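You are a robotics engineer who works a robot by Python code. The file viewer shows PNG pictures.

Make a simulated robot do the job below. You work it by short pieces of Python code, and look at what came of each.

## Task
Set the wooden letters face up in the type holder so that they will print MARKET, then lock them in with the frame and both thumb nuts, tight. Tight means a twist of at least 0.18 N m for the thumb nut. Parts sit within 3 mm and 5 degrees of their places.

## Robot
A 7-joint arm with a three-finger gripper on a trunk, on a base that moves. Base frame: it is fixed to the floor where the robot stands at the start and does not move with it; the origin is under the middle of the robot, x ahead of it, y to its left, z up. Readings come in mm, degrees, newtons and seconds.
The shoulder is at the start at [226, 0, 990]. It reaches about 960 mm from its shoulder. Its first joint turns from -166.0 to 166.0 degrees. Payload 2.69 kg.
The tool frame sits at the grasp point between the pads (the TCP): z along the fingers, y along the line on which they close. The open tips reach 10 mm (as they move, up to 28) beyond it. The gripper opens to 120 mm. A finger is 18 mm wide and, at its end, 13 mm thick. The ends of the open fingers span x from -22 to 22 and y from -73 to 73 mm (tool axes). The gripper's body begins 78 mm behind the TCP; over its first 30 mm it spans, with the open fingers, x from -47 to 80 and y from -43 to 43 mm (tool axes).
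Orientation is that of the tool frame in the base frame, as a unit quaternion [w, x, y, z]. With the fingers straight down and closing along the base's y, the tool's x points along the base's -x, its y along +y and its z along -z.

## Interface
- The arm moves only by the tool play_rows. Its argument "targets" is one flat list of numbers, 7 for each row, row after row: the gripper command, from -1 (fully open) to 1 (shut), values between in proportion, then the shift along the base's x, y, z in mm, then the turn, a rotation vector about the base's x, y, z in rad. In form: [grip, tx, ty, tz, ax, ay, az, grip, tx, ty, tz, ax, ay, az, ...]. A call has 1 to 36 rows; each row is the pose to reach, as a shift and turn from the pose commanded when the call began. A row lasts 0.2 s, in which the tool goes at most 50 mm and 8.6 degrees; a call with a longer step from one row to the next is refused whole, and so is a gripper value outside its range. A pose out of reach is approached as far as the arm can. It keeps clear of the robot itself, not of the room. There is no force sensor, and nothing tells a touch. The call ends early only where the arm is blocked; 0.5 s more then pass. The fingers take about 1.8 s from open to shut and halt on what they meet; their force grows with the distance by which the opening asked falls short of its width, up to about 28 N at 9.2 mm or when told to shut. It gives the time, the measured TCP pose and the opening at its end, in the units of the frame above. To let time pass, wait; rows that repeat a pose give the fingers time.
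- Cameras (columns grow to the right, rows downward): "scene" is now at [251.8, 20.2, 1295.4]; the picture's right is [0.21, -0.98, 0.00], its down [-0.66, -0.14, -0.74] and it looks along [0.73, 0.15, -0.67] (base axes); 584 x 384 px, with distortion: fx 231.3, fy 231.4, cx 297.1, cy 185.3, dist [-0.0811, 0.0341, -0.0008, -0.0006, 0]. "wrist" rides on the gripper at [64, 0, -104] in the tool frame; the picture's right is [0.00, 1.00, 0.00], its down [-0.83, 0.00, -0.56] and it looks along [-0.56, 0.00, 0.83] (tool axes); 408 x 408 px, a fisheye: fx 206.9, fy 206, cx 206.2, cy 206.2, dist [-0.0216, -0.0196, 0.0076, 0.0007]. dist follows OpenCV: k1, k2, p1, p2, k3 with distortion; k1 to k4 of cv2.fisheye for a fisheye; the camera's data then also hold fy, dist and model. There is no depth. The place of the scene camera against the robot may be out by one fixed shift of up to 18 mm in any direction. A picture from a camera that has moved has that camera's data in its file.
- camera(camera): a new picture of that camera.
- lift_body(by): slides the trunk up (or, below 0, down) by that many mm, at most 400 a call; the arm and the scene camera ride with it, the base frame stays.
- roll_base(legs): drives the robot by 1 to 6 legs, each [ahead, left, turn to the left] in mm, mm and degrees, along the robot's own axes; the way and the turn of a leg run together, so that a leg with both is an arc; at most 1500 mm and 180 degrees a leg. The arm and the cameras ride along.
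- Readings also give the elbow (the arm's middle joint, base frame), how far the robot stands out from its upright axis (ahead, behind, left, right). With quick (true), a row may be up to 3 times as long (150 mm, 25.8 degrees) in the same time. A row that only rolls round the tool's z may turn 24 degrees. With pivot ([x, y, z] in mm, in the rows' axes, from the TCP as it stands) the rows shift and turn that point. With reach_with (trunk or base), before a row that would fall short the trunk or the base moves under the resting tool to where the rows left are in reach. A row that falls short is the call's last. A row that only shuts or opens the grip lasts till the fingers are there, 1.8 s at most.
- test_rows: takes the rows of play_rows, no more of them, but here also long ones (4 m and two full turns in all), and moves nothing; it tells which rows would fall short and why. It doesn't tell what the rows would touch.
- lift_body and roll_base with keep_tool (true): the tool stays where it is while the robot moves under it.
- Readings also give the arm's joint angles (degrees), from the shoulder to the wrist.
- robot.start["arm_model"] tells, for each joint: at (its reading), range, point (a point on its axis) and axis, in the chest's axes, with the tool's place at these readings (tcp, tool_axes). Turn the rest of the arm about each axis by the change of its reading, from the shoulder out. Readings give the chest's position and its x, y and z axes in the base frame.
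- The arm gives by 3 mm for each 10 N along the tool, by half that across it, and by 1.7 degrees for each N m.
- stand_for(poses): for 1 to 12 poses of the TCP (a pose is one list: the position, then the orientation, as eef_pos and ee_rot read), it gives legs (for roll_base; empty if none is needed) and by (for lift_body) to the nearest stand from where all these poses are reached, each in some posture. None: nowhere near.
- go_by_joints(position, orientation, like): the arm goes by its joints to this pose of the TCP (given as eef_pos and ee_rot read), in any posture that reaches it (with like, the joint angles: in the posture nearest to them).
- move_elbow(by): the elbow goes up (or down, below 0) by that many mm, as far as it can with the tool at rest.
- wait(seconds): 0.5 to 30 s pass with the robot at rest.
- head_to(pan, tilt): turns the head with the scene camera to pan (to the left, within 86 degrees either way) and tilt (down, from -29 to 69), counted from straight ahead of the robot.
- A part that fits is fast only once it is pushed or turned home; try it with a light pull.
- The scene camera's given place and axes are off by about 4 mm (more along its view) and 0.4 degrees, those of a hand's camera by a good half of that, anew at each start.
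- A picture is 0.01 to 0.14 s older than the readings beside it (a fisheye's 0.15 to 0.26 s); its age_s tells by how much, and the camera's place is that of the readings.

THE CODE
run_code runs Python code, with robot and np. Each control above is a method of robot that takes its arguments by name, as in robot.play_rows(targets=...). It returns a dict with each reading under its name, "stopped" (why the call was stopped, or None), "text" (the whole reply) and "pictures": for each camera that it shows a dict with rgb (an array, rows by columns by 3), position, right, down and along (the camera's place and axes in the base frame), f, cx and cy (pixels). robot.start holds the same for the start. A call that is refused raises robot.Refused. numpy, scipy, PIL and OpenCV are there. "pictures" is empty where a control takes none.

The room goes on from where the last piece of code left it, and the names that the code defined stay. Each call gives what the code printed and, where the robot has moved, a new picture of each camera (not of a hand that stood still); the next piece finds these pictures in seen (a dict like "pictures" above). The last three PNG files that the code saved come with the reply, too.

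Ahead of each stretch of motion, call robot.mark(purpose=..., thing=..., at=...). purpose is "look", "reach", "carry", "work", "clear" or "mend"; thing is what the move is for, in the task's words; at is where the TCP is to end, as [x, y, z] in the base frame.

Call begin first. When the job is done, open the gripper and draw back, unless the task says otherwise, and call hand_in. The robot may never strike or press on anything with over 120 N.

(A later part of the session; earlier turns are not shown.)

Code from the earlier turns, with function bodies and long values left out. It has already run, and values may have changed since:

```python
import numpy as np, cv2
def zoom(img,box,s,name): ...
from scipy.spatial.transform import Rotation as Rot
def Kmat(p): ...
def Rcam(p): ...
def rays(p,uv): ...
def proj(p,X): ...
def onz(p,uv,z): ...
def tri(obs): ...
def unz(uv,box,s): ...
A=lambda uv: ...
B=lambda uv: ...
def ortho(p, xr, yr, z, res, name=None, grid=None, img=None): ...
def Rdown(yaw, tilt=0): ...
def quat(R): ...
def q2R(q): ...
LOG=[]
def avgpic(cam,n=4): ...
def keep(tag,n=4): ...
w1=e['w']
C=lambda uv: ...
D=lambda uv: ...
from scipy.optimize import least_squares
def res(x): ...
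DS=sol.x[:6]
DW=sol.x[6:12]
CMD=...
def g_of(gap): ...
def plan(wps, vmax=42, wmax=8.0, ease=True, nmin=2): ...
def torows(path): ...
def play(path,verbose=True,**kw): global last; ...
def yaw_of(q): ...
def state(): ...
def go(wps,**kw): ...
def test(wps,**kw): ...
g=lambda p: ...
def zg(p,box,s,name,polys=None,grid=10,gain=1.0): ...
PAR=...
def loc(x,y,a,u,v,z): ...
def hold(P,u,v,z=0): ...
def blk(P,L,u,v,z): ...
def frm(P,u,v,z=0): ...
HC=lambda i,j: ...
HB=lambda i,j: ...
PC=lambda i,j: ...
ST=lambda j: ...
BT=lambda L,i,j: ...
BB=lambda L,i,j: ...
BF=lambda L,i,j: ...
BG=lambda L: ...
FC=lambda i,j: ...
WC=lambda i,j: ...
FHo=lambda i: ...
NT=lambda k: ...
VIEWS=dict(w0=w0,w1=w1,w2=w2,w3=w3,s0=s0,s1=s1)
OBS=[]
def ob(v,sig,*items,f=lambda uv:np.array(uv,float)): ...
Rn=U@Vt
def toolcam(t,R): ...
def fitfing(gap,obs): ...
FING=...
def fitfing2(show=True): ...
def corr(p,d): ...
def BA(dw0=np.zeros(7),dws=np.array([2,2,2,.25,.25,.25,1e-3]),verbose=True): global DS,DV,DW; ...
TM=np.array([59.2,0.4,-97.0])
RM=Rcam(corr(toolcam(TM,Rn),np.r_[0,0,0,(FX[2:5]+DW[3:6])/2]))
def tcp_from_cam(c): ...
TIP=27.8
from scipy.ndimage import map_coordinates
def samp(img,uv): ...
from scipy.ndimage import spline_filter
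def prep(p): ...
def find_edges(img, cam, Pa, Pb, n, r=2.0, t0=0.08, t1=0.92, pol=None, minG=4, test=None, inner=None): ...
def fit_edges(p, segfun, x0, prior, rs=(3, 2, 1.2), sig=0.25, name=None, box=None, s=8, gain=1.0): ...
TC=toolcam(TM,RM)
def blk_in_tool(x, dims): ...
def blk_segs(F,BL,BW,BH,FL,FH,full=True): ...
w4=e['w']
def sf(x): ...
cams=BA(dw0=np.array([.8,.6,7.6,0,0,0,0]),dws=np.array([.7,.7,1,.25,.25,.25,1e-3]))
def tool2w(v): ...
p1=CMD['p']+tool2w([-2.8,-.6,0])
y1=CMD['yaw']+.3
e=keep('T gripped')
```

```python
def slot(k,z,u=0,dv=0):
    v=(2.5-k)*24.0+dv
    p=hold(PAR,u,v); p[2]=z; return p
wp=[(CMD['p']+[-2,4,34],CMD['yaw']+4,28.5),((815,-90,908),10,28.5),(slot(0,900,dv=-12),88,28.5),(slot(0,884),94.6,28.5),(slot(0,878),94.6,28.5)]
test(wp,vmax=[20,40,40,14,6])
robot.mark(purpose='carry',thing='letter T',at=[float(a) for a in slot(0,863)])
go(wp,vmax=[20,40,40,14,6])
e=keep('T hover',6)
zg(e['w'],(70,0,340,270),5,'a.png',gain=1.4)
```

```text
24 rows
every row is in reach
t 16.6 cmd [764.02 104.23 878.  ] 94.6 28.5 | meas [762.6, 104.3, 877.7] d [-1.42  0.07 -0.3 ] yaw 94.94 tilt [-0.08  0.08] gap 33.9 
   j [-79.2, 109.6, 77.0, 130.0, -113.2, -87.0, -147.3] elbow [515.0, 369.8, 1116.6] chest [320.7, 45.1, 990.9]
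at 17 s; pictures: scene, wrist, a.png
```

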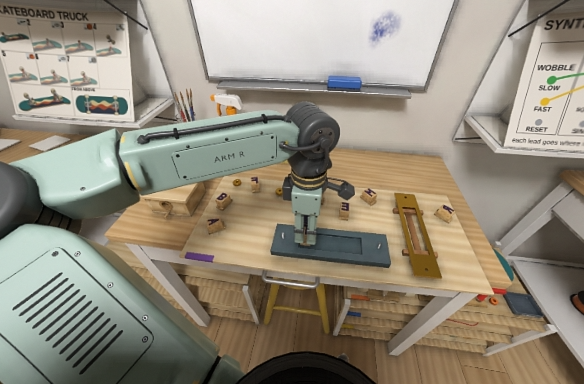

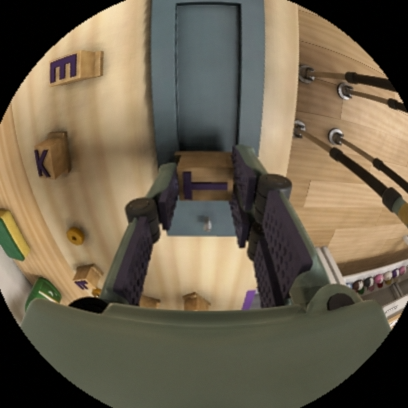

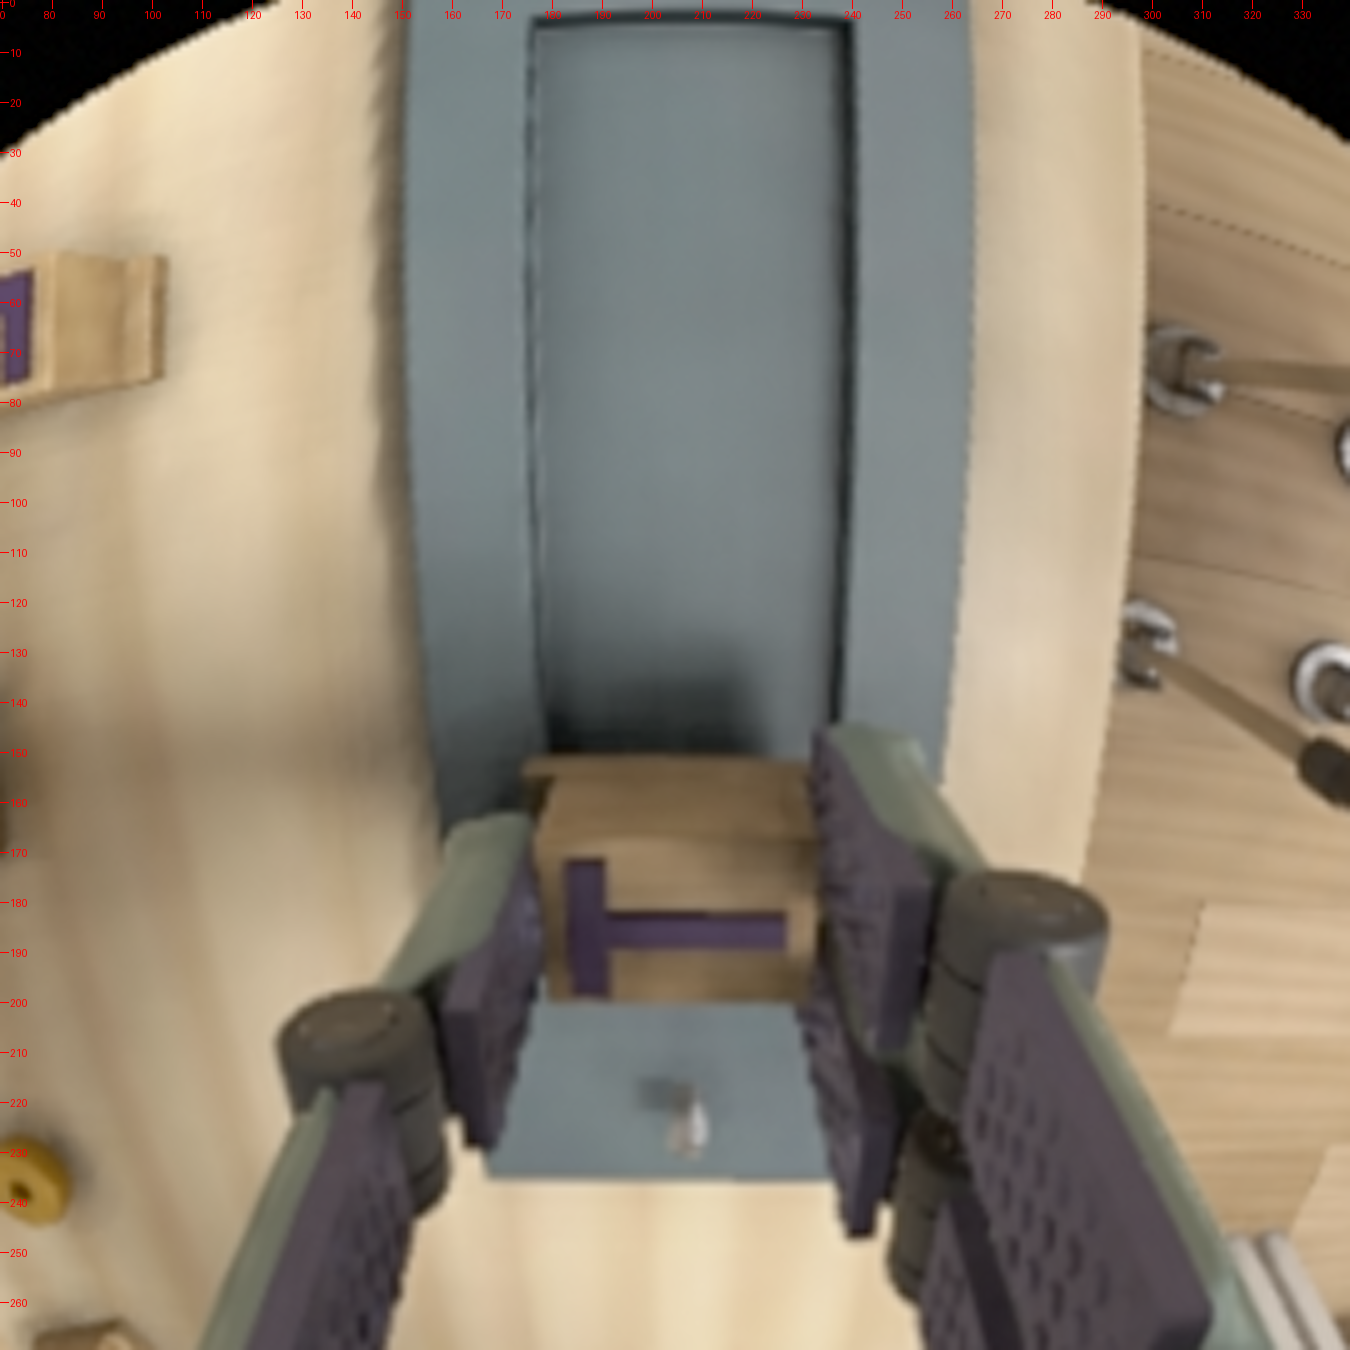

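```python
w5=e['w'];VIEWS['w5']=w5
EOBS=[]
isblue=lambda c:(c[...,2]>c[...,0]*.98)&(c[...,1]>c[...,0]*1.03)&(c[...,1]<c[...,2]*1.09)
iswood=lambda c:(c[...,0]>c[...,2]*1.2)
t_out=lambda i,o,m:isblue(i)&iswood(o)
t_pock=lambda i,o,m:isblue(i)&isblue(o)
def holder_edges(P,cam):
    c=cam['position']; sg=[]
    cl=Rot.from_euler('z',-P['hyaw'],degrees=True).apply(c-hold(P,0,0))
    for (a,b,out,n) in[((1,-1),(1,1),cl[0]>P['HW']/2,60),((-1,-1),(-1,1),cl[0]<-P['HW']/2,60),((-1,1),(1,1),cl[1]>P['HL']/2,24),((-1,-1),(1,-1),cl[1]<-P['HL']/2,24)]:
        f=HB if out else HC; inn=hold(P,0,0)-(HC(*a)(P)+HC(*b)(P))/2; inn/=np.linalg.norm(inn)
        if not out: sg.append((f(*a),f(*b),dict(n=n,t0=.02,t1=.98,pol=(1,.3,0),inner=inn,test=t_out,minG=12)))
    for (a,b,n) in[((1,-1),(1,1),40),((-1,-1),(-1,1),40),((-1,1),(1,1),16),((-1,-1),(1,-1),16)]:
        inn=hold(P,0,0)-(PC(*a)(P)+PC(*b)(P))/2; inn/=np.linalg.norm(inn)
        sg.append((PC(*a),PC(*b),dict(n=n,t0=.05,t1=.95,pol=(1,1,1),inner=inn,test=t_pock,minG=6)))
    return sg
def BA(dw0=np.array([.8,.6,7.6,0,0,0,0]),dws=np.array([.9,.9,2,.25,.25,.25,.5]),verbose=True,pri={}):
    global DS,DW,DV
    keys=list(PAR); vs=list(VIEWS); x0=np.array([PAR[k] for k in keys],float); n=len(keys)
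    ps=np.array([pri.get(k,(0,30))[1] for k in keys]); pm=np.array([pri.get(k,(PAR[k],0))[0] for k in keys])
    def unpack(x):
        P=dict(zip(keys,x[:n])); ds=x[n:n+6];dw=x[n+6:n+13];dv=dict(zip(vs,x[n+13:].reshape(-1,6)))
        cams={v:corr(VIEWS[v],ds+dv[v] if v[0]=='s' else dw+np.r_[dv[v],0]) for v in vs}
        return P,ds,dw,dv,cams
    byv={v:[q for q in OBS if q[0]==v] for v in vs}
    def res(x):
        P,ds,dw,dv,cams=unpack(x)
        out=[(x[:n]-pm)/ps,ds[:3]/12,ds[3:]/.4,(dw-dw0)/dws]
        for v in vs: out+=[dv[v][:3]/.9,dv[v][3:]/.12]
        for v in vs:
            o=byv[v]
            if o: out.append(((proj(cams[v],[q[1](P) for q in o])-[q[2] for q in o])/np.array([q[3] for q in o])[:,None]).ravel())
        for v,fa,fb,t,m,nr,sig in EOBS:
            a,b=fa(P),fb(P); out.append(np.sum((proj(cams[v],a+t[:,None]*(b-a))-m)*nr,1)/sig)
        return np.concatenate(out)
    sol=least_squares(res,np.r_[x0,DS,DW,np.ravel([DV.get(v,np.zeros(6)) for v in vs])],loss='soft_l1',f_scale=1.5,x_scale='jac',max_nfev=25)
    P,DS,DW,DV,cams=unpack(sol.x); PAR.update(P)
    sd=np.sqrt(np.diag(np.linalg.inv(sol.jac.T@sol.jac)))
    if verbose:
        print('cost',sol.cost,' '.join('%s=%.1f(%.1f)'%(k,P[k],s) for k,s in zip(keys,sd)))
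        print('DS',DS,'DW',DW,sd[n+6:n+13]); print({v:np.round(dv,2).tolist() for v,dv in DV.items()})
        for i,q in enumerate(OBS):
            r=proj(cams[q[0]],q[1](P))[0]-q[2]
            if np.abs(r).max()>3*q[3]: print('  out',i,q[0],q[2],r)
        print([(v,len(t),round(float(np.median(np.sum((proj(cams[v],fa(P)+t[:,None]*(fb(P)-fa(P)))-m)*nr,1))),2)) for v,fa,fb,t,m,nr,sig in EOBS])
    return cams
def add_holder_edges(v,cam,r):
    EOBS[:]=[q for q in EOBS if q[0]!=v]
    for fa,fb,kw in holder_edges(PAR,cam):
        t,m,nr,G=find_edges(prep(VIEWS[v]),cam,fa(PAR),fb(PAR),r=r,**kw)
        if len(t)>3: EOBS.append((v,fa,fb,t,m,nr,.5))
def overlay(v,cam,name,box,s,gain=1.3,extra=[]):
    pl=[]
    def L(a,b,col=(0,255,255)): pl.append((proj(cam,a+np.linspace(0,1,30)[:,None]*(b-a)),col))
    cyc=[(1,1),(1,-1),(-1,-1),(-1,1),(1,1)]
    for f in[HC,PC]+[(lambda i,j,l=l:BT(l,i,j)) for l in 'EKMARBF']+[(lambda i,j,l=l:BB(l,i,j)) for l in 'EKMARBF']+[FC,WC]:
        for a,b in zip(cyc[:-1],cyc[1:]): L(f(*a)(PAR),f(*b)(PAR))
    for j in(1,-1): L(hold(PAR,0,j*PAR['SS']),ST(j)(PAR))
    for k in (1,2): pl.append((proj(cam,NT(k)(PAR)),(0,255,255)))
    pl+=[([m],(255,0,0)) for q in EOBS if q[0]==v for m in q[4]]
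    zg(VIEWS[v] if isinstance(v,str) else v,box,s,name,pl+extra,gain=gain)
add_holder_edges('w2',cams['w2'],1.5);add_holder_edges('w5',corr(w5,DW),4)
cams=BA(verbose=False)
add_holder_edges('w2',cams['w2'],1.5);add_holder_edges('w5',cams['w5'],1.5)
cams=BA()
overlay('w5',cams['w5'],'a.png',(20,0,290,260),5)
zg(w5,(25,40,115,190),8,'b.png',gain=1.3)
```

```text
cost 110.13087879220325 zt=809.9(1.8) hx=767.6(0.6) hy=45.4(0.7) hyaw=4.8(0.1) HL=269.3(0.9) HW=79.7(0.3) HH=17.1(0.9) PL=146.0(0.5) PW=45.9(0.2) SS=112.2(0.4) SH=15.0(0.8) BL=33.4(0.3) BW=23.5(0.2) BH=28.3(0.3) FL=43.3(0.3) FH=5.7(0.6) GH=2.0(0.9) fx=852.4(0.8) fy=-158.2(0.9) fyaw=4.9(0.2) fz=825.4(1.7) fL=254.9(1.0) fW=57.0(0.4) wL=148.8(0.6) wW=36.3(0.3) Tx=850.4(0.9) Ty=-236.8(1.0) Ta=-150.1(0.3) Ex=878.4(0.9) Ey=20.4(0.8) Ea=1.9(0.6) Mx=946.5(1.3) My=-45.1(1.1) Ma=49.7(1.2) Kx=915.0(2.0) Ky=101.1(1.4) Ka=87.0(30.0) Rx=924.8(2.5) Ry=-250.8(2.0) Ra=42.0(30.0) Ax=758.3(1.0) Ay=337.0(1.0) Aa=-50.5(1.2) Bx=843.0(1.5) By=354.6(1.2) Ba=160.0(30.0) Fx=930.1(1.8) Fy=290.5(1.3) Fa=25.0(30.0) n1x=930.8(2.0) n1y=351.8(1.4) n2x=920.9(1.5) n2y=211.4(1.1) nH=9.7(1.4)
DS [11.56  6.43  4.8  -0.21 -0.36 -0.16] DW [ 0.82  0.46  6.85 -0.16  0.   -0.22 -0.61] [0.57 0.8  1.47 0.11 0.11 0.13 0.24]
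{'w0': [0.34, 0.39, 0.14, -0.04, 0.1, -0.05], 'w1': [-0.53, 0.37, -0.93, 0.03, -0.04, -0.04], 'w2': [0.54, -0.01, -0.25, -0.02, 0.07, -0.35], 'w3': [-0.81, 0.4, 1.45, -0.06, 0.03, 0.0], 's0': [-0.0, 0.0, 0.0, 0.0, 0.0, 0.0], 's1': [0.05, 0.03, 0.03, -0.02, -0.03, -0.01], 'w4': [0.32, -1.59, -0.25, 0.05, -0.04, 0.04], 'w5': [0.05, -0.23, -0.02, -0.0, -0.13, 0.38]}
  out 10 w2 [194.5 217.3] [-0.11  1.12]
  out 19 w2 [176.1 297.1] [0.34 2.41]
[('w2', 44, -0.19), ('w2', 60, 0.08), ('w2', 24, -0.0), ('w2', 10, -0.1), ('w2', 40, 0.14), ('w2', 40, -0.07), ('w2', 16, -0.11), ('w2', 14, -0.0), ('w5', 28, 0.08), ('w5', 20, 0.01), ('w5', 33, -0.06), ('w5', 32, -0.08)]
at 17 s; pictures: a.png, b.png
```

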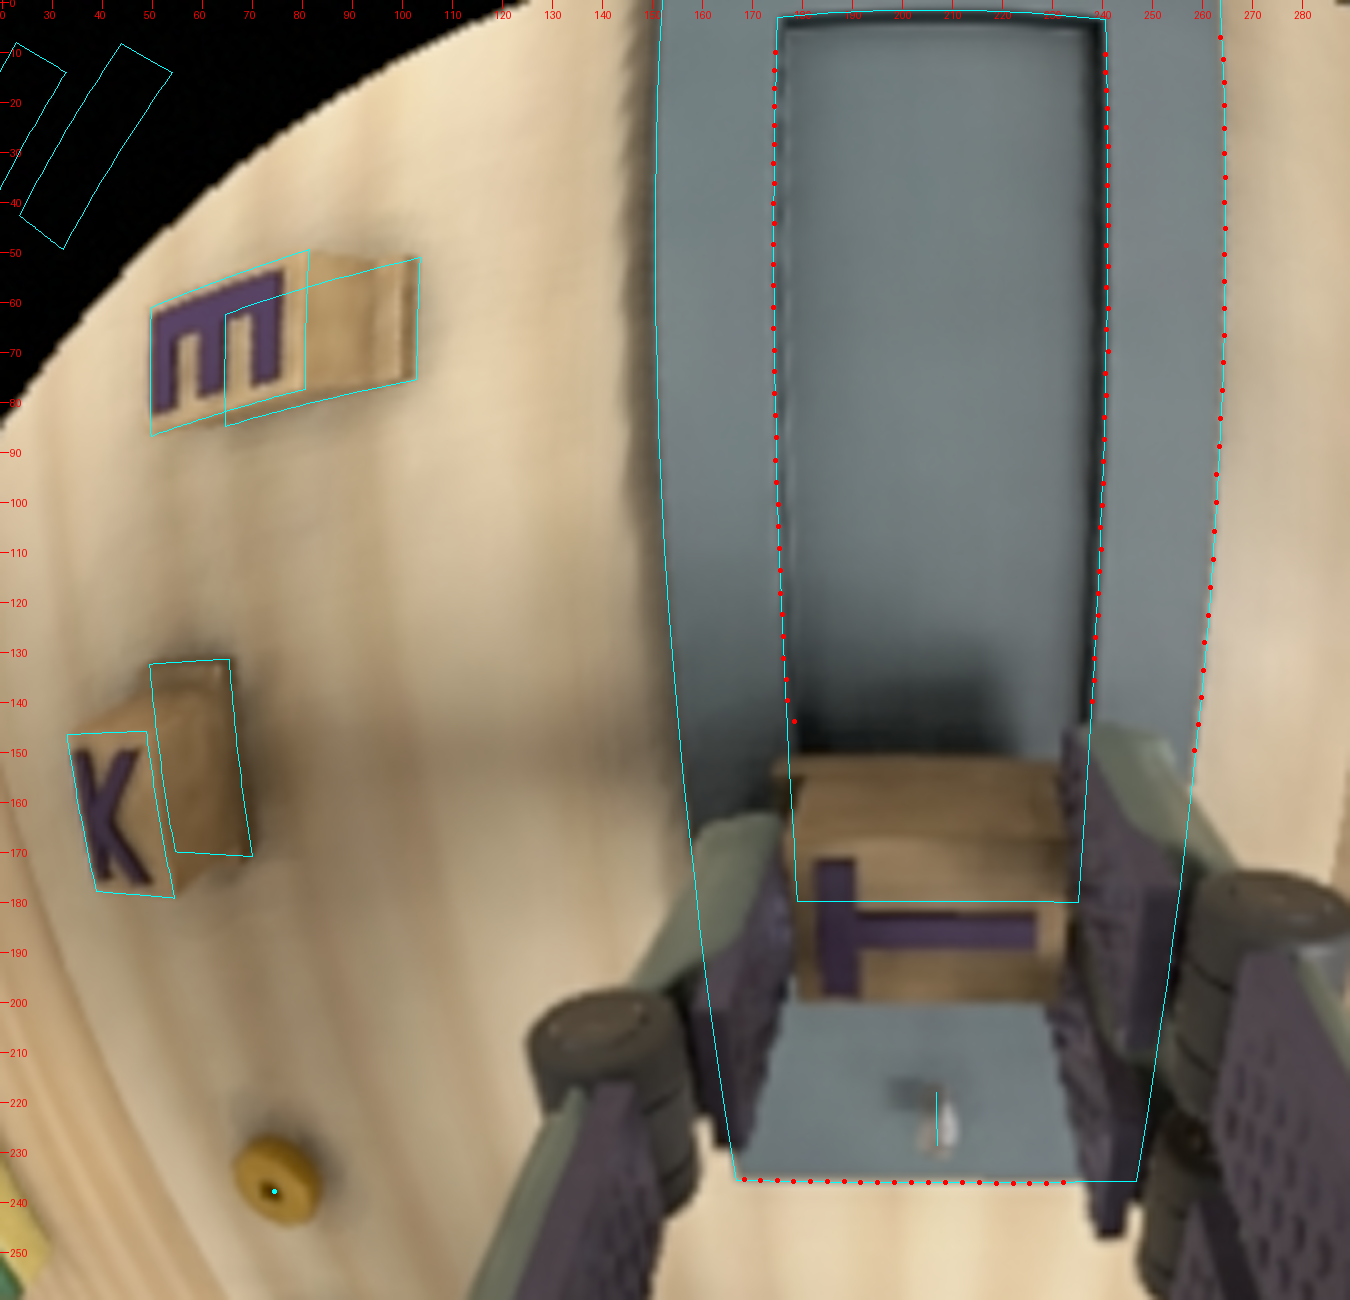

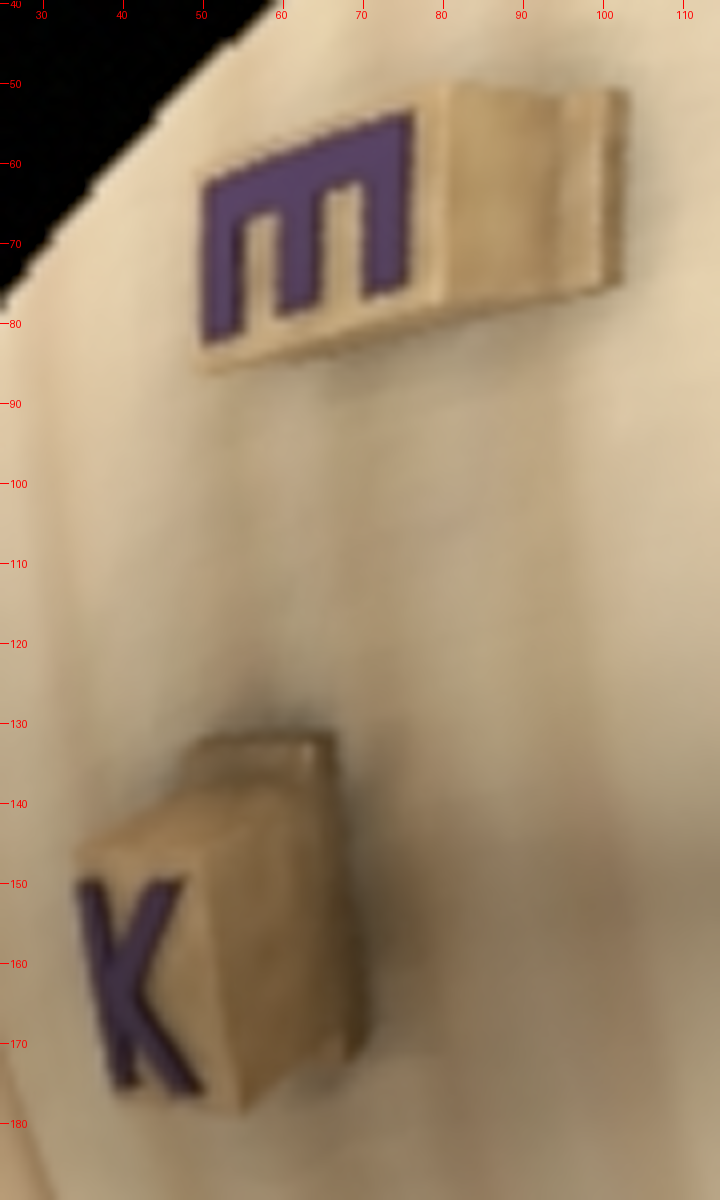

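```python
ob('w5',.35,(BT('E',-1,-1),(81,49.5)),(BT('E',-1,1),(80.3,77.5)),(BT('E',1,1),(49,86)),(BB('E',-1,-1),(103.2,50.8)),(BB('E',-1,1),(102.3,75.2)),(BT('K',-1,-1),(33.8,146)),(BT('K',-1,1),(50,145.2)),(BT('K',1,1),(54.8,179)),(BB('K',-1,1),(66.6,131)),(BB('K',1,1),(71,170.8)),(NT(2),(73.8,237.8)),(ST(1),(207,228.3)))
cams=BA(verbose=False,pri=dict(BL=(33.9,.4)))
print(' '.join('%s=%.1f'%kv for kv in PAR.items()))
print(DW)
# recalibrate the mount with the same focal scale
def mount():
    global TM,RM,TC,TIP
    base=corr(toolcam([0,0,0],Rn),np.r_[0,0,0,DW[3:]]); RM=Rcam(base)
    TM=np.array([63.3,-.3,-103.6])+Rn@DW[:3]
    TC=dict(base);TC['position']=TM
    for gap,obs in FING:
        def res(x):
            return np.concatenate([proj(TC,[x[0]+(0 if abs(a)==9 else np.sign(a)*12.9)+8.7*(np.sign(a) if abs(a)!=4 else -np.sign(a)),x[1]+s*gap/2,x[2]])[0]-uv for a,s,uv in obs])
        print('tips',gap,least_squares(res,[0,0,20]).x)
    print('TM',TM)
mount()
def glyph_segs(F,GL,GH,rng):
    return [(F(GL/2*s,rng[s][0],-GH),F(GL/2*s,rng[s][1],-GH),dict(n=8,pol=(1,1,0),inner=F(0,0,0)-F(s,0,0),t0=.1,t1=.9)) for s in rng]
def sfT(x):
    F=blk_in_tool(np.r_[x[:3],0,0,x[3]],None); return TC,blk_segs(F,PAR['BL'],x[4],x[5],PAR['FL'],PAR['FH'])+glyph_segs(F,x[6],x[7],{-1:(-8,8),1:(-2,2)})
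print(fit_edges(w4,sfT,[-3,-.6,16,-.5,23.8,28.6,26,1.5],np.array([5,5,5,3,2,2.,2,.1]),name='a.png'))
wg=LOG[6]['w']
print(fit_edges(wg,sfT,[0,0,16,0,23.8,28.6,26,1.5],np.array([5,5,5,3,2,2.,2,.1]),name='b.png'))
print(fit_edges(w5,sfT,[0,0,16,0,23.8,28.6,26,1.5],np.array([5,5,5,3,2,2.,2,.1]),name='c.png',gain=1.4))
```

```text
zt=809.5 hx=767.7 hy=45.3 hyaw=4.8 HL=269.2 HW=79.7 HH=17.5 PL=146.0 PW=45.8 SS=112.2 SH=14.7 BL=33.5 BW=23.5 BH=28.3 FL=43.5 FH=5.7 GH=2.3 fx=852.4 fy=-158.4 fyaw=4.8 fz=825.4 fL=255.0 fW=57.1 wL=148.9 wW=36.3 Tx=850.3 Ty=-237.1 Ta=-150.2 Ex=878.9 Ey=20.0 Ea=1.4 Mx=947.0 My=-45.7 Ma=49.6 Kx=913.7 Ky=100.7 Ka=86.4 Rx=924.7 Ry=-251.0 Ra=42.0 Ax=758.6 Ay=336.9 Aa=-50.5 Bx=843.3 By=354.4 Ba=160.0 Fx=930.4 Fy=290.3 Fa=25.0 n1x=931.2 n1y=351.7 n2x=921.5 n2y=211.2 nH=10.0
[ 0.65  0.44  6.78 -0.19  0.02 -0.19 -0.54]
tips 56.4 [ 0.36 -0.1  25.54]
tips 120.1 [0.41 0.04 8.35]
TM [ 59.18   0.37 -98.21]
(array([-3.43, -0.59, 14.24, -0.4 , 23.27, 29.92, 26.78,  1.5 ]), array([0.16, 0.03, 0.29, 0.15, 0.09, 0.17, 0.12, 0.1 ]), {'rms': 0.19, 'per': [(20, -0.01), (20, 0.05), (14, -0.11), (14, -0.11), (24, 0.0), (8, -0.13), (8, 0.09)]})
(array([ 0.19, -0.1 , 13.95, -0.47, 23.42, 29.74, 26.96,  1.5 ]), array([0.15, 0.04, 0.28, 0.17, 0.09, 0.22, 0.14, 0.1 ]), {'rms': 0.24, 'per': [(20, -0.0), (20, -0.01), (14, 0.05), (13, -0.01), (24, -0.01), (2, 0.12), (8, -0.01)]})
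(array([ 0.99, -0.16, 11.91,  0.03, 22.39, 30.58, 26.61,  1.5 ]), array([0.18, 0.04, 0.32, 0.31, 0.14, 0.57, 0.13, 0.1 ]), {'rms': 0.39, 'per': [(13, -0.1), (20, -0.01), (13, -0.04), (14, -0.09), (3, -0.05), (8, -0.08), (8, -0.01)]})
at 17 s; pictures: a.png, b.png, c.png
```

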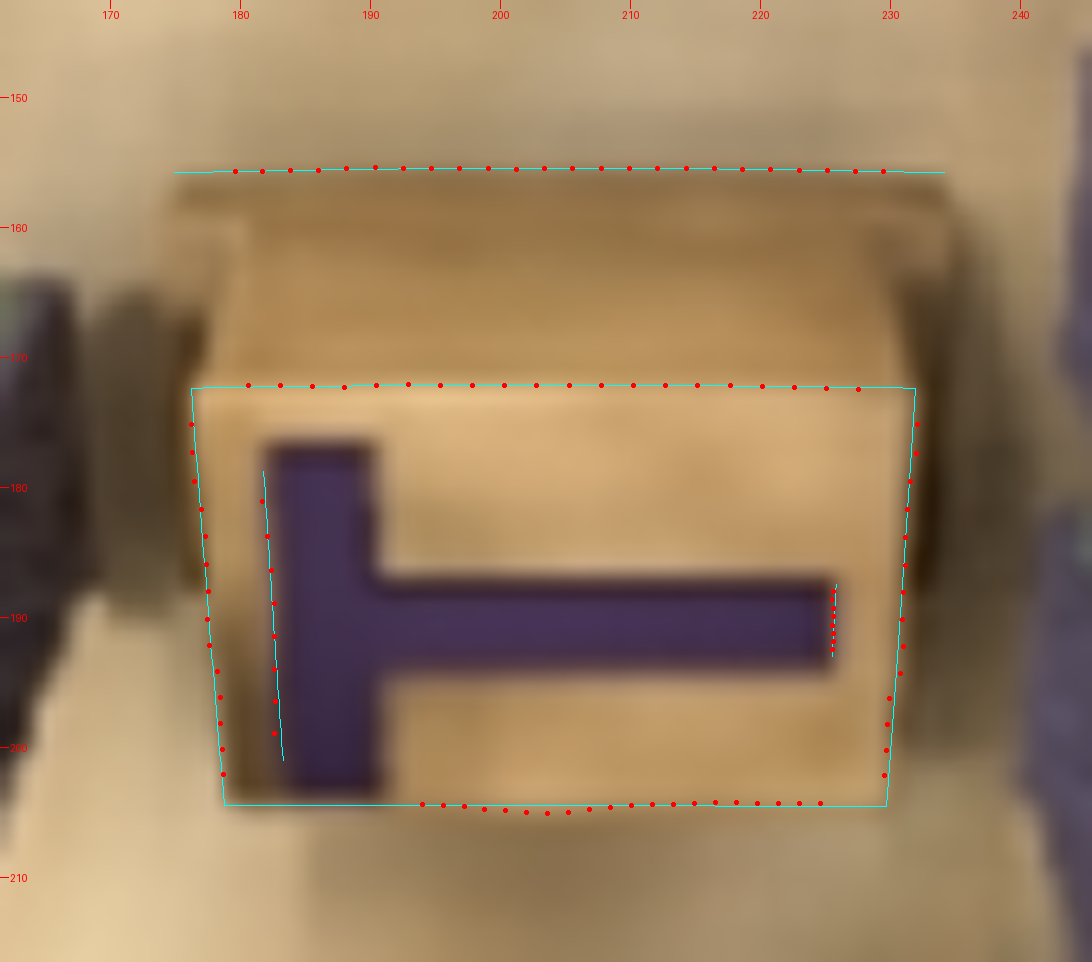

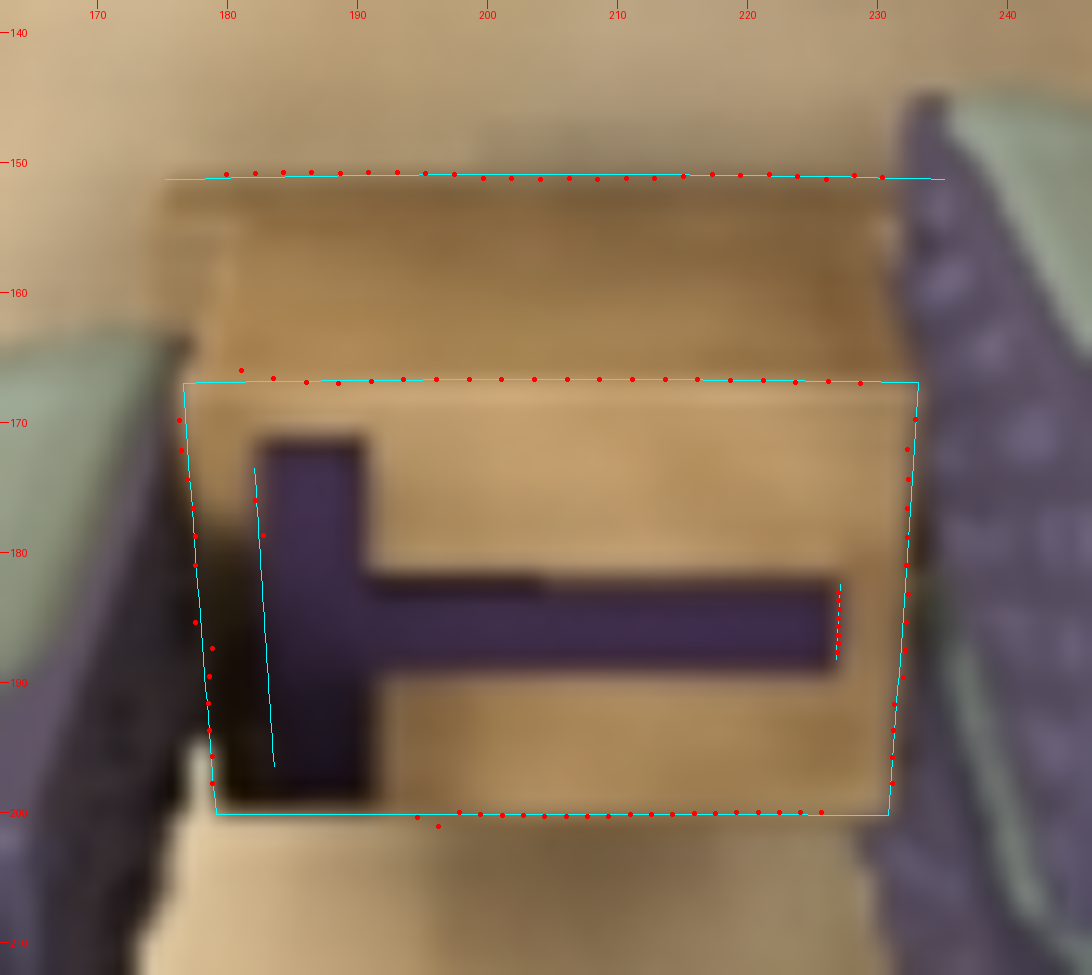

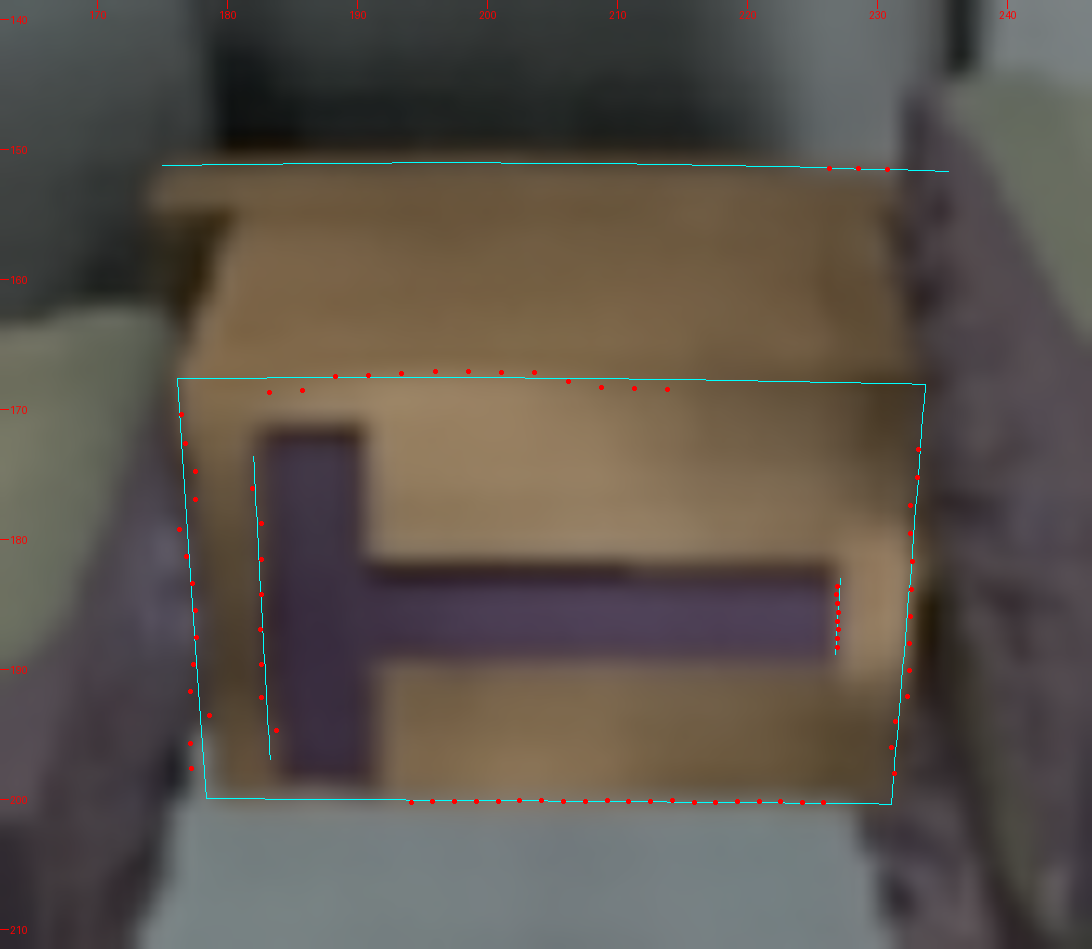

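```python
def tool_from_cam(c):
    Rt=Rcam(c)@RM.T; return c['position']-Rt@TM,Rt
def in_holder(c,xb,BH=28.8):
    tp,Rt=tool_from_cam(c); Rh=Rot.from_euler('z',PAR['hyaw'],degrees=True).as_matrix()
    bot=Rh.T@(tp+Rt@(np.array(xb[:3])+[0,0,BH])-hold(PAR,0,0))
    ax=Rh.T@Rt@Rot.from_euler('z',xb[3],degrees=True).apply([0,1,0]); yaw=(np.degrees(np.arctan2(ax[1],ax[0]))+90)%180-90
    return bot,yaw,np.degrees((Rh.T@Rt)[:2,2]),tp
print(in_holder(cams['w5'],[.2,-.1,14.1,-.3]),CMD)
# profiles across the pocket walls
def prof(p,cam,a,b,n=60):
    X=a+np.linspace(0,1,n)[:,None]*(b-a); return samp(prep(p),proj(cam,X)).mean(1)
import matplotlib; matplotlib.use('Agg'); import matplotlib.pyplot as plt
fig,ax=plt.subplots(3,2,figsize=(13,10))
for row,(v,rng) in enumerate([('w5',np.arange(-30,30,2)),('w2',np.arange(-60,60,3))]):
    for col,sg in enumerate((1,-1)):
        u=np.linspace(15,28,60); ax[row,col].plot(u,np.mean([prof(VIEWS[v],cams[v],hold(PAR,15*sg,y),hold(PAR,28*sg,y)) for y in rng],0)); ax[row,col].grid(); ax[row,col].set_title('%s side %d'%(v,sg))
u=np.linspace(63,78,60)
for col,sg in enumerate((1,-1)):
    for v in('w2','w1')+(('w5',) if sg<0 else ()):
        ax[2,col].plot(u,np.mean([prof(VIEWS[v],cams[v],hold(PAR,x,63*sg),hold(PAR,x,78*sg)) for x in range(-15,16,2)],0),label=v)
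    ax[2,col].legend();ax[2,col].grid()
plt.savefig('a.png');plt.close()
for v in('w1','w2','w5'): print(v,Rot.from_euler('z',-PAR['hyaw'],degrees=True).apply(cams[v]['position']-hold(PAR,0,0)))
```

```text
(array([ 1.57, 57.29,  8.72]), np.float64(0.003556322451146343), array([-0.17,  0.08]), array([764.55, 102.64, 878.61])) {'p': array([764.02, 104.23, 878.  ]), 'R': array([[-1., -0.,  0.],
       [-0.,  1.,  0.],
       [ 0.,  0., -1.]]), 'yaw': 94.6, 'gap': 28.5}
Traceback (most recent call last):
  File "code26", line 13, in <module>
    import matplotlib; matplotlib.use('Agg'); import matplotlib.pyplot as plt
    ^^^^^^^^^^^^^^^^^
ModuleNotFoundError: No module named 'matplotlib'
at 17 s; pictures: none, as the robot has not moved
```

```python
np.set_printoptions(linewidth=220)
def prof(p,cam,a,b,n):
    X=a+np.linspace(0,1,n)[:,None]*(b-a); return samp(prep(p),proj(cam,X)).mean(1)
print('u     ',np.linspace(17,26,19))
for v,rng in [('w5',np.arange(-30,30,2)),('w2',np.arange(-60,60,3))]:
    for sg in (1,-1):
        print(v,sg,np.mean([prof(VIEWS[v],cams[v],hold(PAR,17*sg,y),hold(PAR,26*sg,y),19) for y in rng],0).round().astype(int))
print('v     ',np.linspace(65,76,23))
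for sg in (1,-1):
    for v in('w2','w1')+(('w5',) if sg<0 else ()):
        print(v,sg,np.mean([prof(VIEWS[v],cams[v],hold(PAR,x,65*sg),hold(PAR,x,76*sg),23) for x in range(-15,16,2)],0).round().astype(int))
for v in('w1','w2','w5'): print(v,Rot.from_euler('z',-PAR['hyaw'],degrees=True).apply(cams[v]['position']-hold(PAR,0,0)))
print('w1',np.linspace(56,80,25),np.mean([prof(w1,cams['w1'],hold(PAR,x,-56),hold(PAR,x,-80),25) for x in range(-15,16,2)],0).round().astype(int))
```

```text
u      [17.  17.5 18.  18.5 19.  19.5 20.  20.5 21.  21.5 22.  22.5 23.  23.5 24.  24.5 25.  25.5 26. ]
w5 1 [ 83  82  81  80  78  77  77  80  83  76  65  66  83  97 100  97  96  96  96]
w5 -1 [ 89  87  83  78  73  66  58  47  33  25  28  43  67  92 105 108 108 107 107]
w2 1 [80 79 78 77 78 78 78 75 68 62 61 68 79 87 91 92 91 91 91]
w2 -1 [79 77 75 71 65 60 57 54 50 46 45 53 68 83 93 97 97 96 96]
v      [65.  65.5 66.  66.5 67.  67.5 68.  68.5 69.  69.5 70.  70.5 71.  71.5 72.  72.5 73.  73.5 74.  74.5 75.  75.5 76. ]
w2 1 [ 89  88  87  87  86  85  84  83  81  80  80  79  74  65  57  60  74  90 100 103 104 104 104]
w1 1 [ 93  93  92  92  91  91  90  90  89  89  89  89  89  90  92  94  96  98 100 102 104 105 105]
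w2 -1 [78 78 77 76 74 72 66 58 48 38 29 22 21 24 32 44 57 71 82 90 95 97 97]
w1 -1 [75 71 67 63 58 54 49 45 42 39 38 38 38 40 44 48 53 58 64 70 76 82 87]
w5 -1 [ 90  88  87  85  82  80  78  77  78  73  58  41  30  26  31  44  65  86 100 106 106 106 106]
w1 [-78.74 315.12 300.49]
w2 [-22.33  62.3  183.11]
w5 [  1.22  -1.89 149.73]
w1 [56. 57. 58. 59. 60. 61. 62. 63. 64. 65. 66. 67. 68. 69. 70. 71. 72. 73. 74. 75. 76. 77. 78. 79. 80.] [ 89  89  88  87  86  85  84  83  80  75  67  58  49  42  38  38  44  53  64  76  87  96 101 104 104]
at 17 s; pictures: none, as the robot has not moved
```

```python
np.set_printoptions(linewidth=160)
def h2w(d): return Rot.from_euler('z',PAR['hyaw'],degrees=True).apply(np.array(d,float))
def locate(e,name=None,extra=None,rs=(4,2,1.3),box=(100,0,310,260),s=4):
    p=e['w']; c0=corr(p,DW)
    # prior: mean of the camera's own reading and the TCP reading
    Rt=q2R(e['q']/np.linalg.norm(e['q'])); Rm=Rot.from_matrix([Rt@RM,Rcam(c0)]).mean().as_matrix()
    c0['position']=(c0['position']+e['pos']+Rt@TM)/2; c0['right'],c0['down'],c0['along']=Rm.T
    sg=[(fa(PAR),fb(PAR),kw) for fa,fb,kw in holder_edges(PAR,c0)]+(extra or [])
    x,sd,info=fit_edges(p,lambda x:(corr(c0,x),sg),np.zeros(6),np.array([1.2,1.2,1.2,.2,.2,.3]),rs=rs,sig=.3,name=name,box=box,s=s,gain=1.4)
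    c=corr(c0,x); e['cam']=c; print('locate',x,info); return c
xT=[.2,-.1,14.1,-.3]
print(in_holder(locate(LOG[-1]),xT))
p1=CMD['p']+h2w([-1.3,1.3,-7.0])
go([(p1,94.6,28.5)],vmax=4)
e=keep('T mouth',6)
print(in_holder(locate(e,'a.png'),xT))
zg(e['w'],(150,120,270,240),9,'b.png',gain=1.6)
```

```text
locate [-0.66 -0.42 -0.66  0.08 -0.18  0.44] {'rms': 0.15, 'per': [(3, -0.22), (28, 0.09), (20, 0.01), (0, None), (32, -0.02), (33, -0.08), (0, None), (0, None)]}
(array([ 1.58, 57.4 ,  8.64]), np.float64(-0.019297913775403686), array([-0.14,  0.01]), array([764.52, 102.8 , 878.53]))
t 17.7 cmd [762.61 105.42 871.  ] 94.6 28.5 | meas [763.2, 105.7, 871.1] d [0.59 0.28 0.1 ] yaw 94.94 tilt [-0.08  0.08] gap 33.9 
   j [-79.5, 109.1, 77.7, 130.7, -112.3, -86.5, -147.3] elbow [514.6, 372.7, 1114.9] chest [320.7, 45.1, 991.0]
locate [-0.14 -1.35 -1.23  0.08  0.08  0.09] {'rms': 0.14, 'per': [(5, -0.07), (28, 0.1), (21, -0.0), (0, None), (33, 0.01), (32, -0.1), (0, None), (0, None)]}
(array([-0.19, 58.41,  1.9 ]), np.float64(0.46199650071247333), array([-0.15,  0.07]), array([762.68, 103.62, 871.8 ]))
at 18 s; pictures: scene, wrist, a.png, b.png
```

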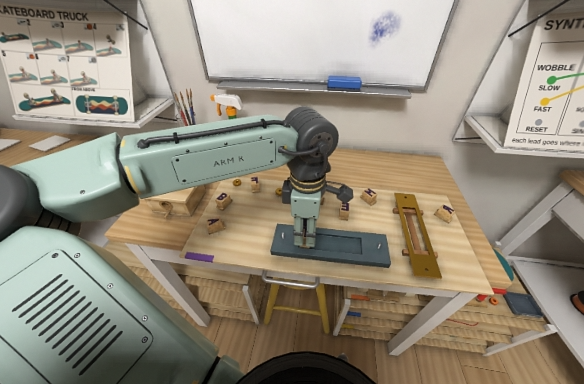

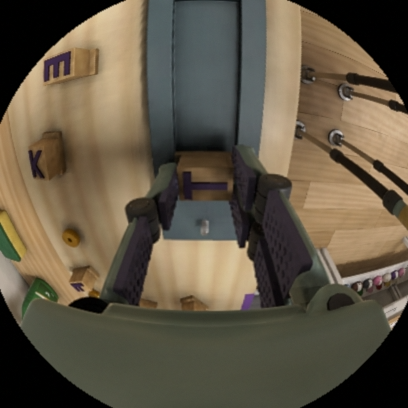

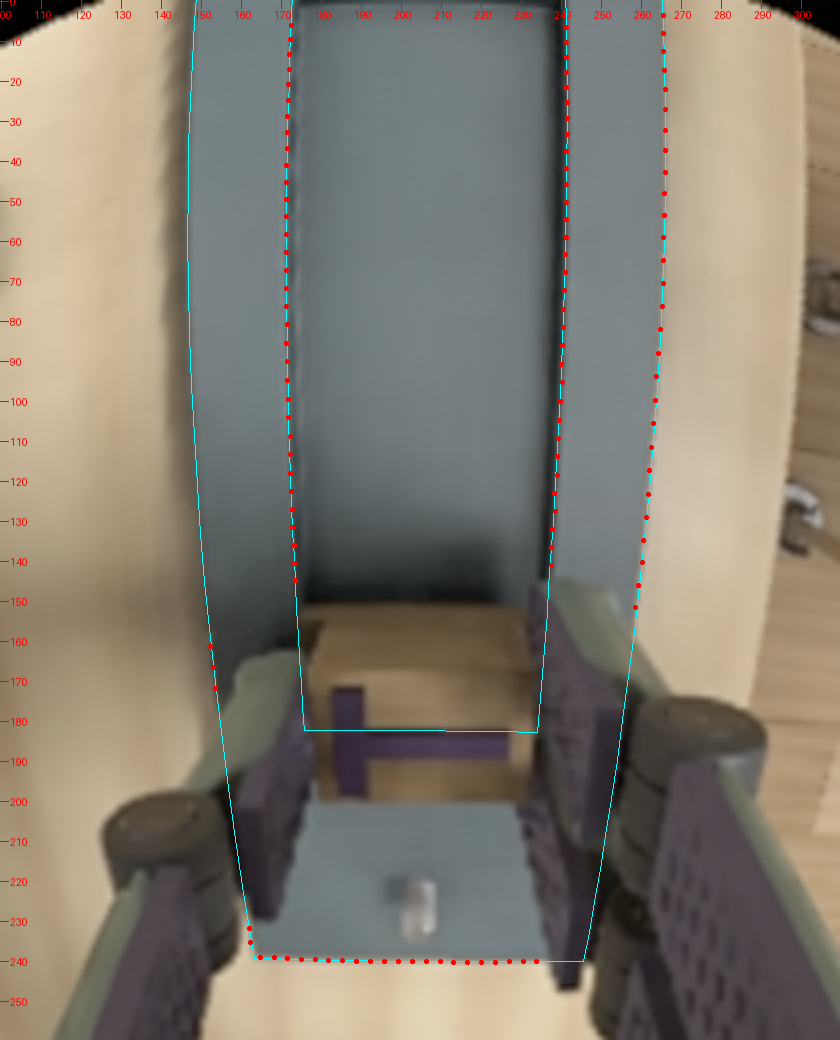

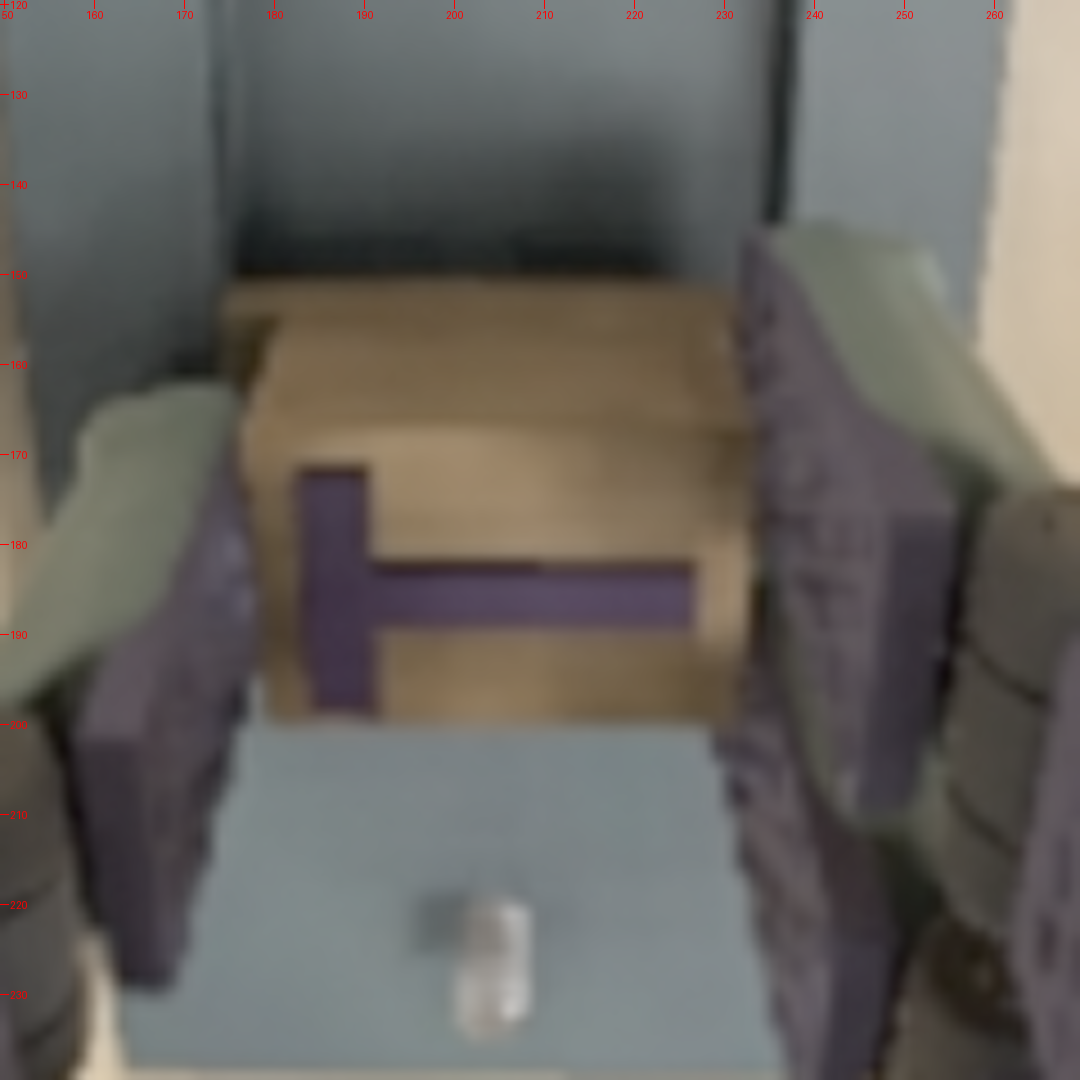

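```python
p0=CMD['p'].copy()
pa=p0+h2w([.15,0,-3]);pb=p0+h2w([.15,.3,-5.8]);pc=p0+h2w([.15,2.2,-6.2]);pd=p0+h2w([.15,2.2,-7.0])
play(np.array([[*pa,94.3,28.5],[*pb,94.3,28.5],[*pc,94.3,28.5],[*pd,94.3,28.5]]))
e=keep('T in',6)
print(in_holder(locate(e,'a.png'),xT))
zg(e['w'],(150,120,270,240),9,'b.png',gain=1.6)
```

```text
t 18.8 cmd [762.58 107.62 864.  ] 94.3 28.5 | meas [762.6, 106.9, 864.4] d [ 0.02 -0.72  0.4 ] yaw 94.46 tilt [ 0.01 -0.16] gap 33.9 
   j [-79.6, 108.5, 78.6, 130.7, -111.4, -86.2, -146.7] elbow [514.0, 373.5, 1110.8] chest [320.7, 45.0, 991.0]
locate [-1.07 -0.11 -0.29  0.05  0.24  0.12] {'rms': 0.17, 'per': [(7, -0.1), (27, 0.1), (21, 0.02), (0, None), (33, 0.0), (31, -0.11), (0, None), (0, None)]}
(array([ 0.74, 61.52, -4.86]), np.float64(0.005847542342962697), array([-0.35, -0.13]), array([763.49, 106.95, 865.03]))
at 19 s; pictures: scene, wrist, a.png, b.png
```

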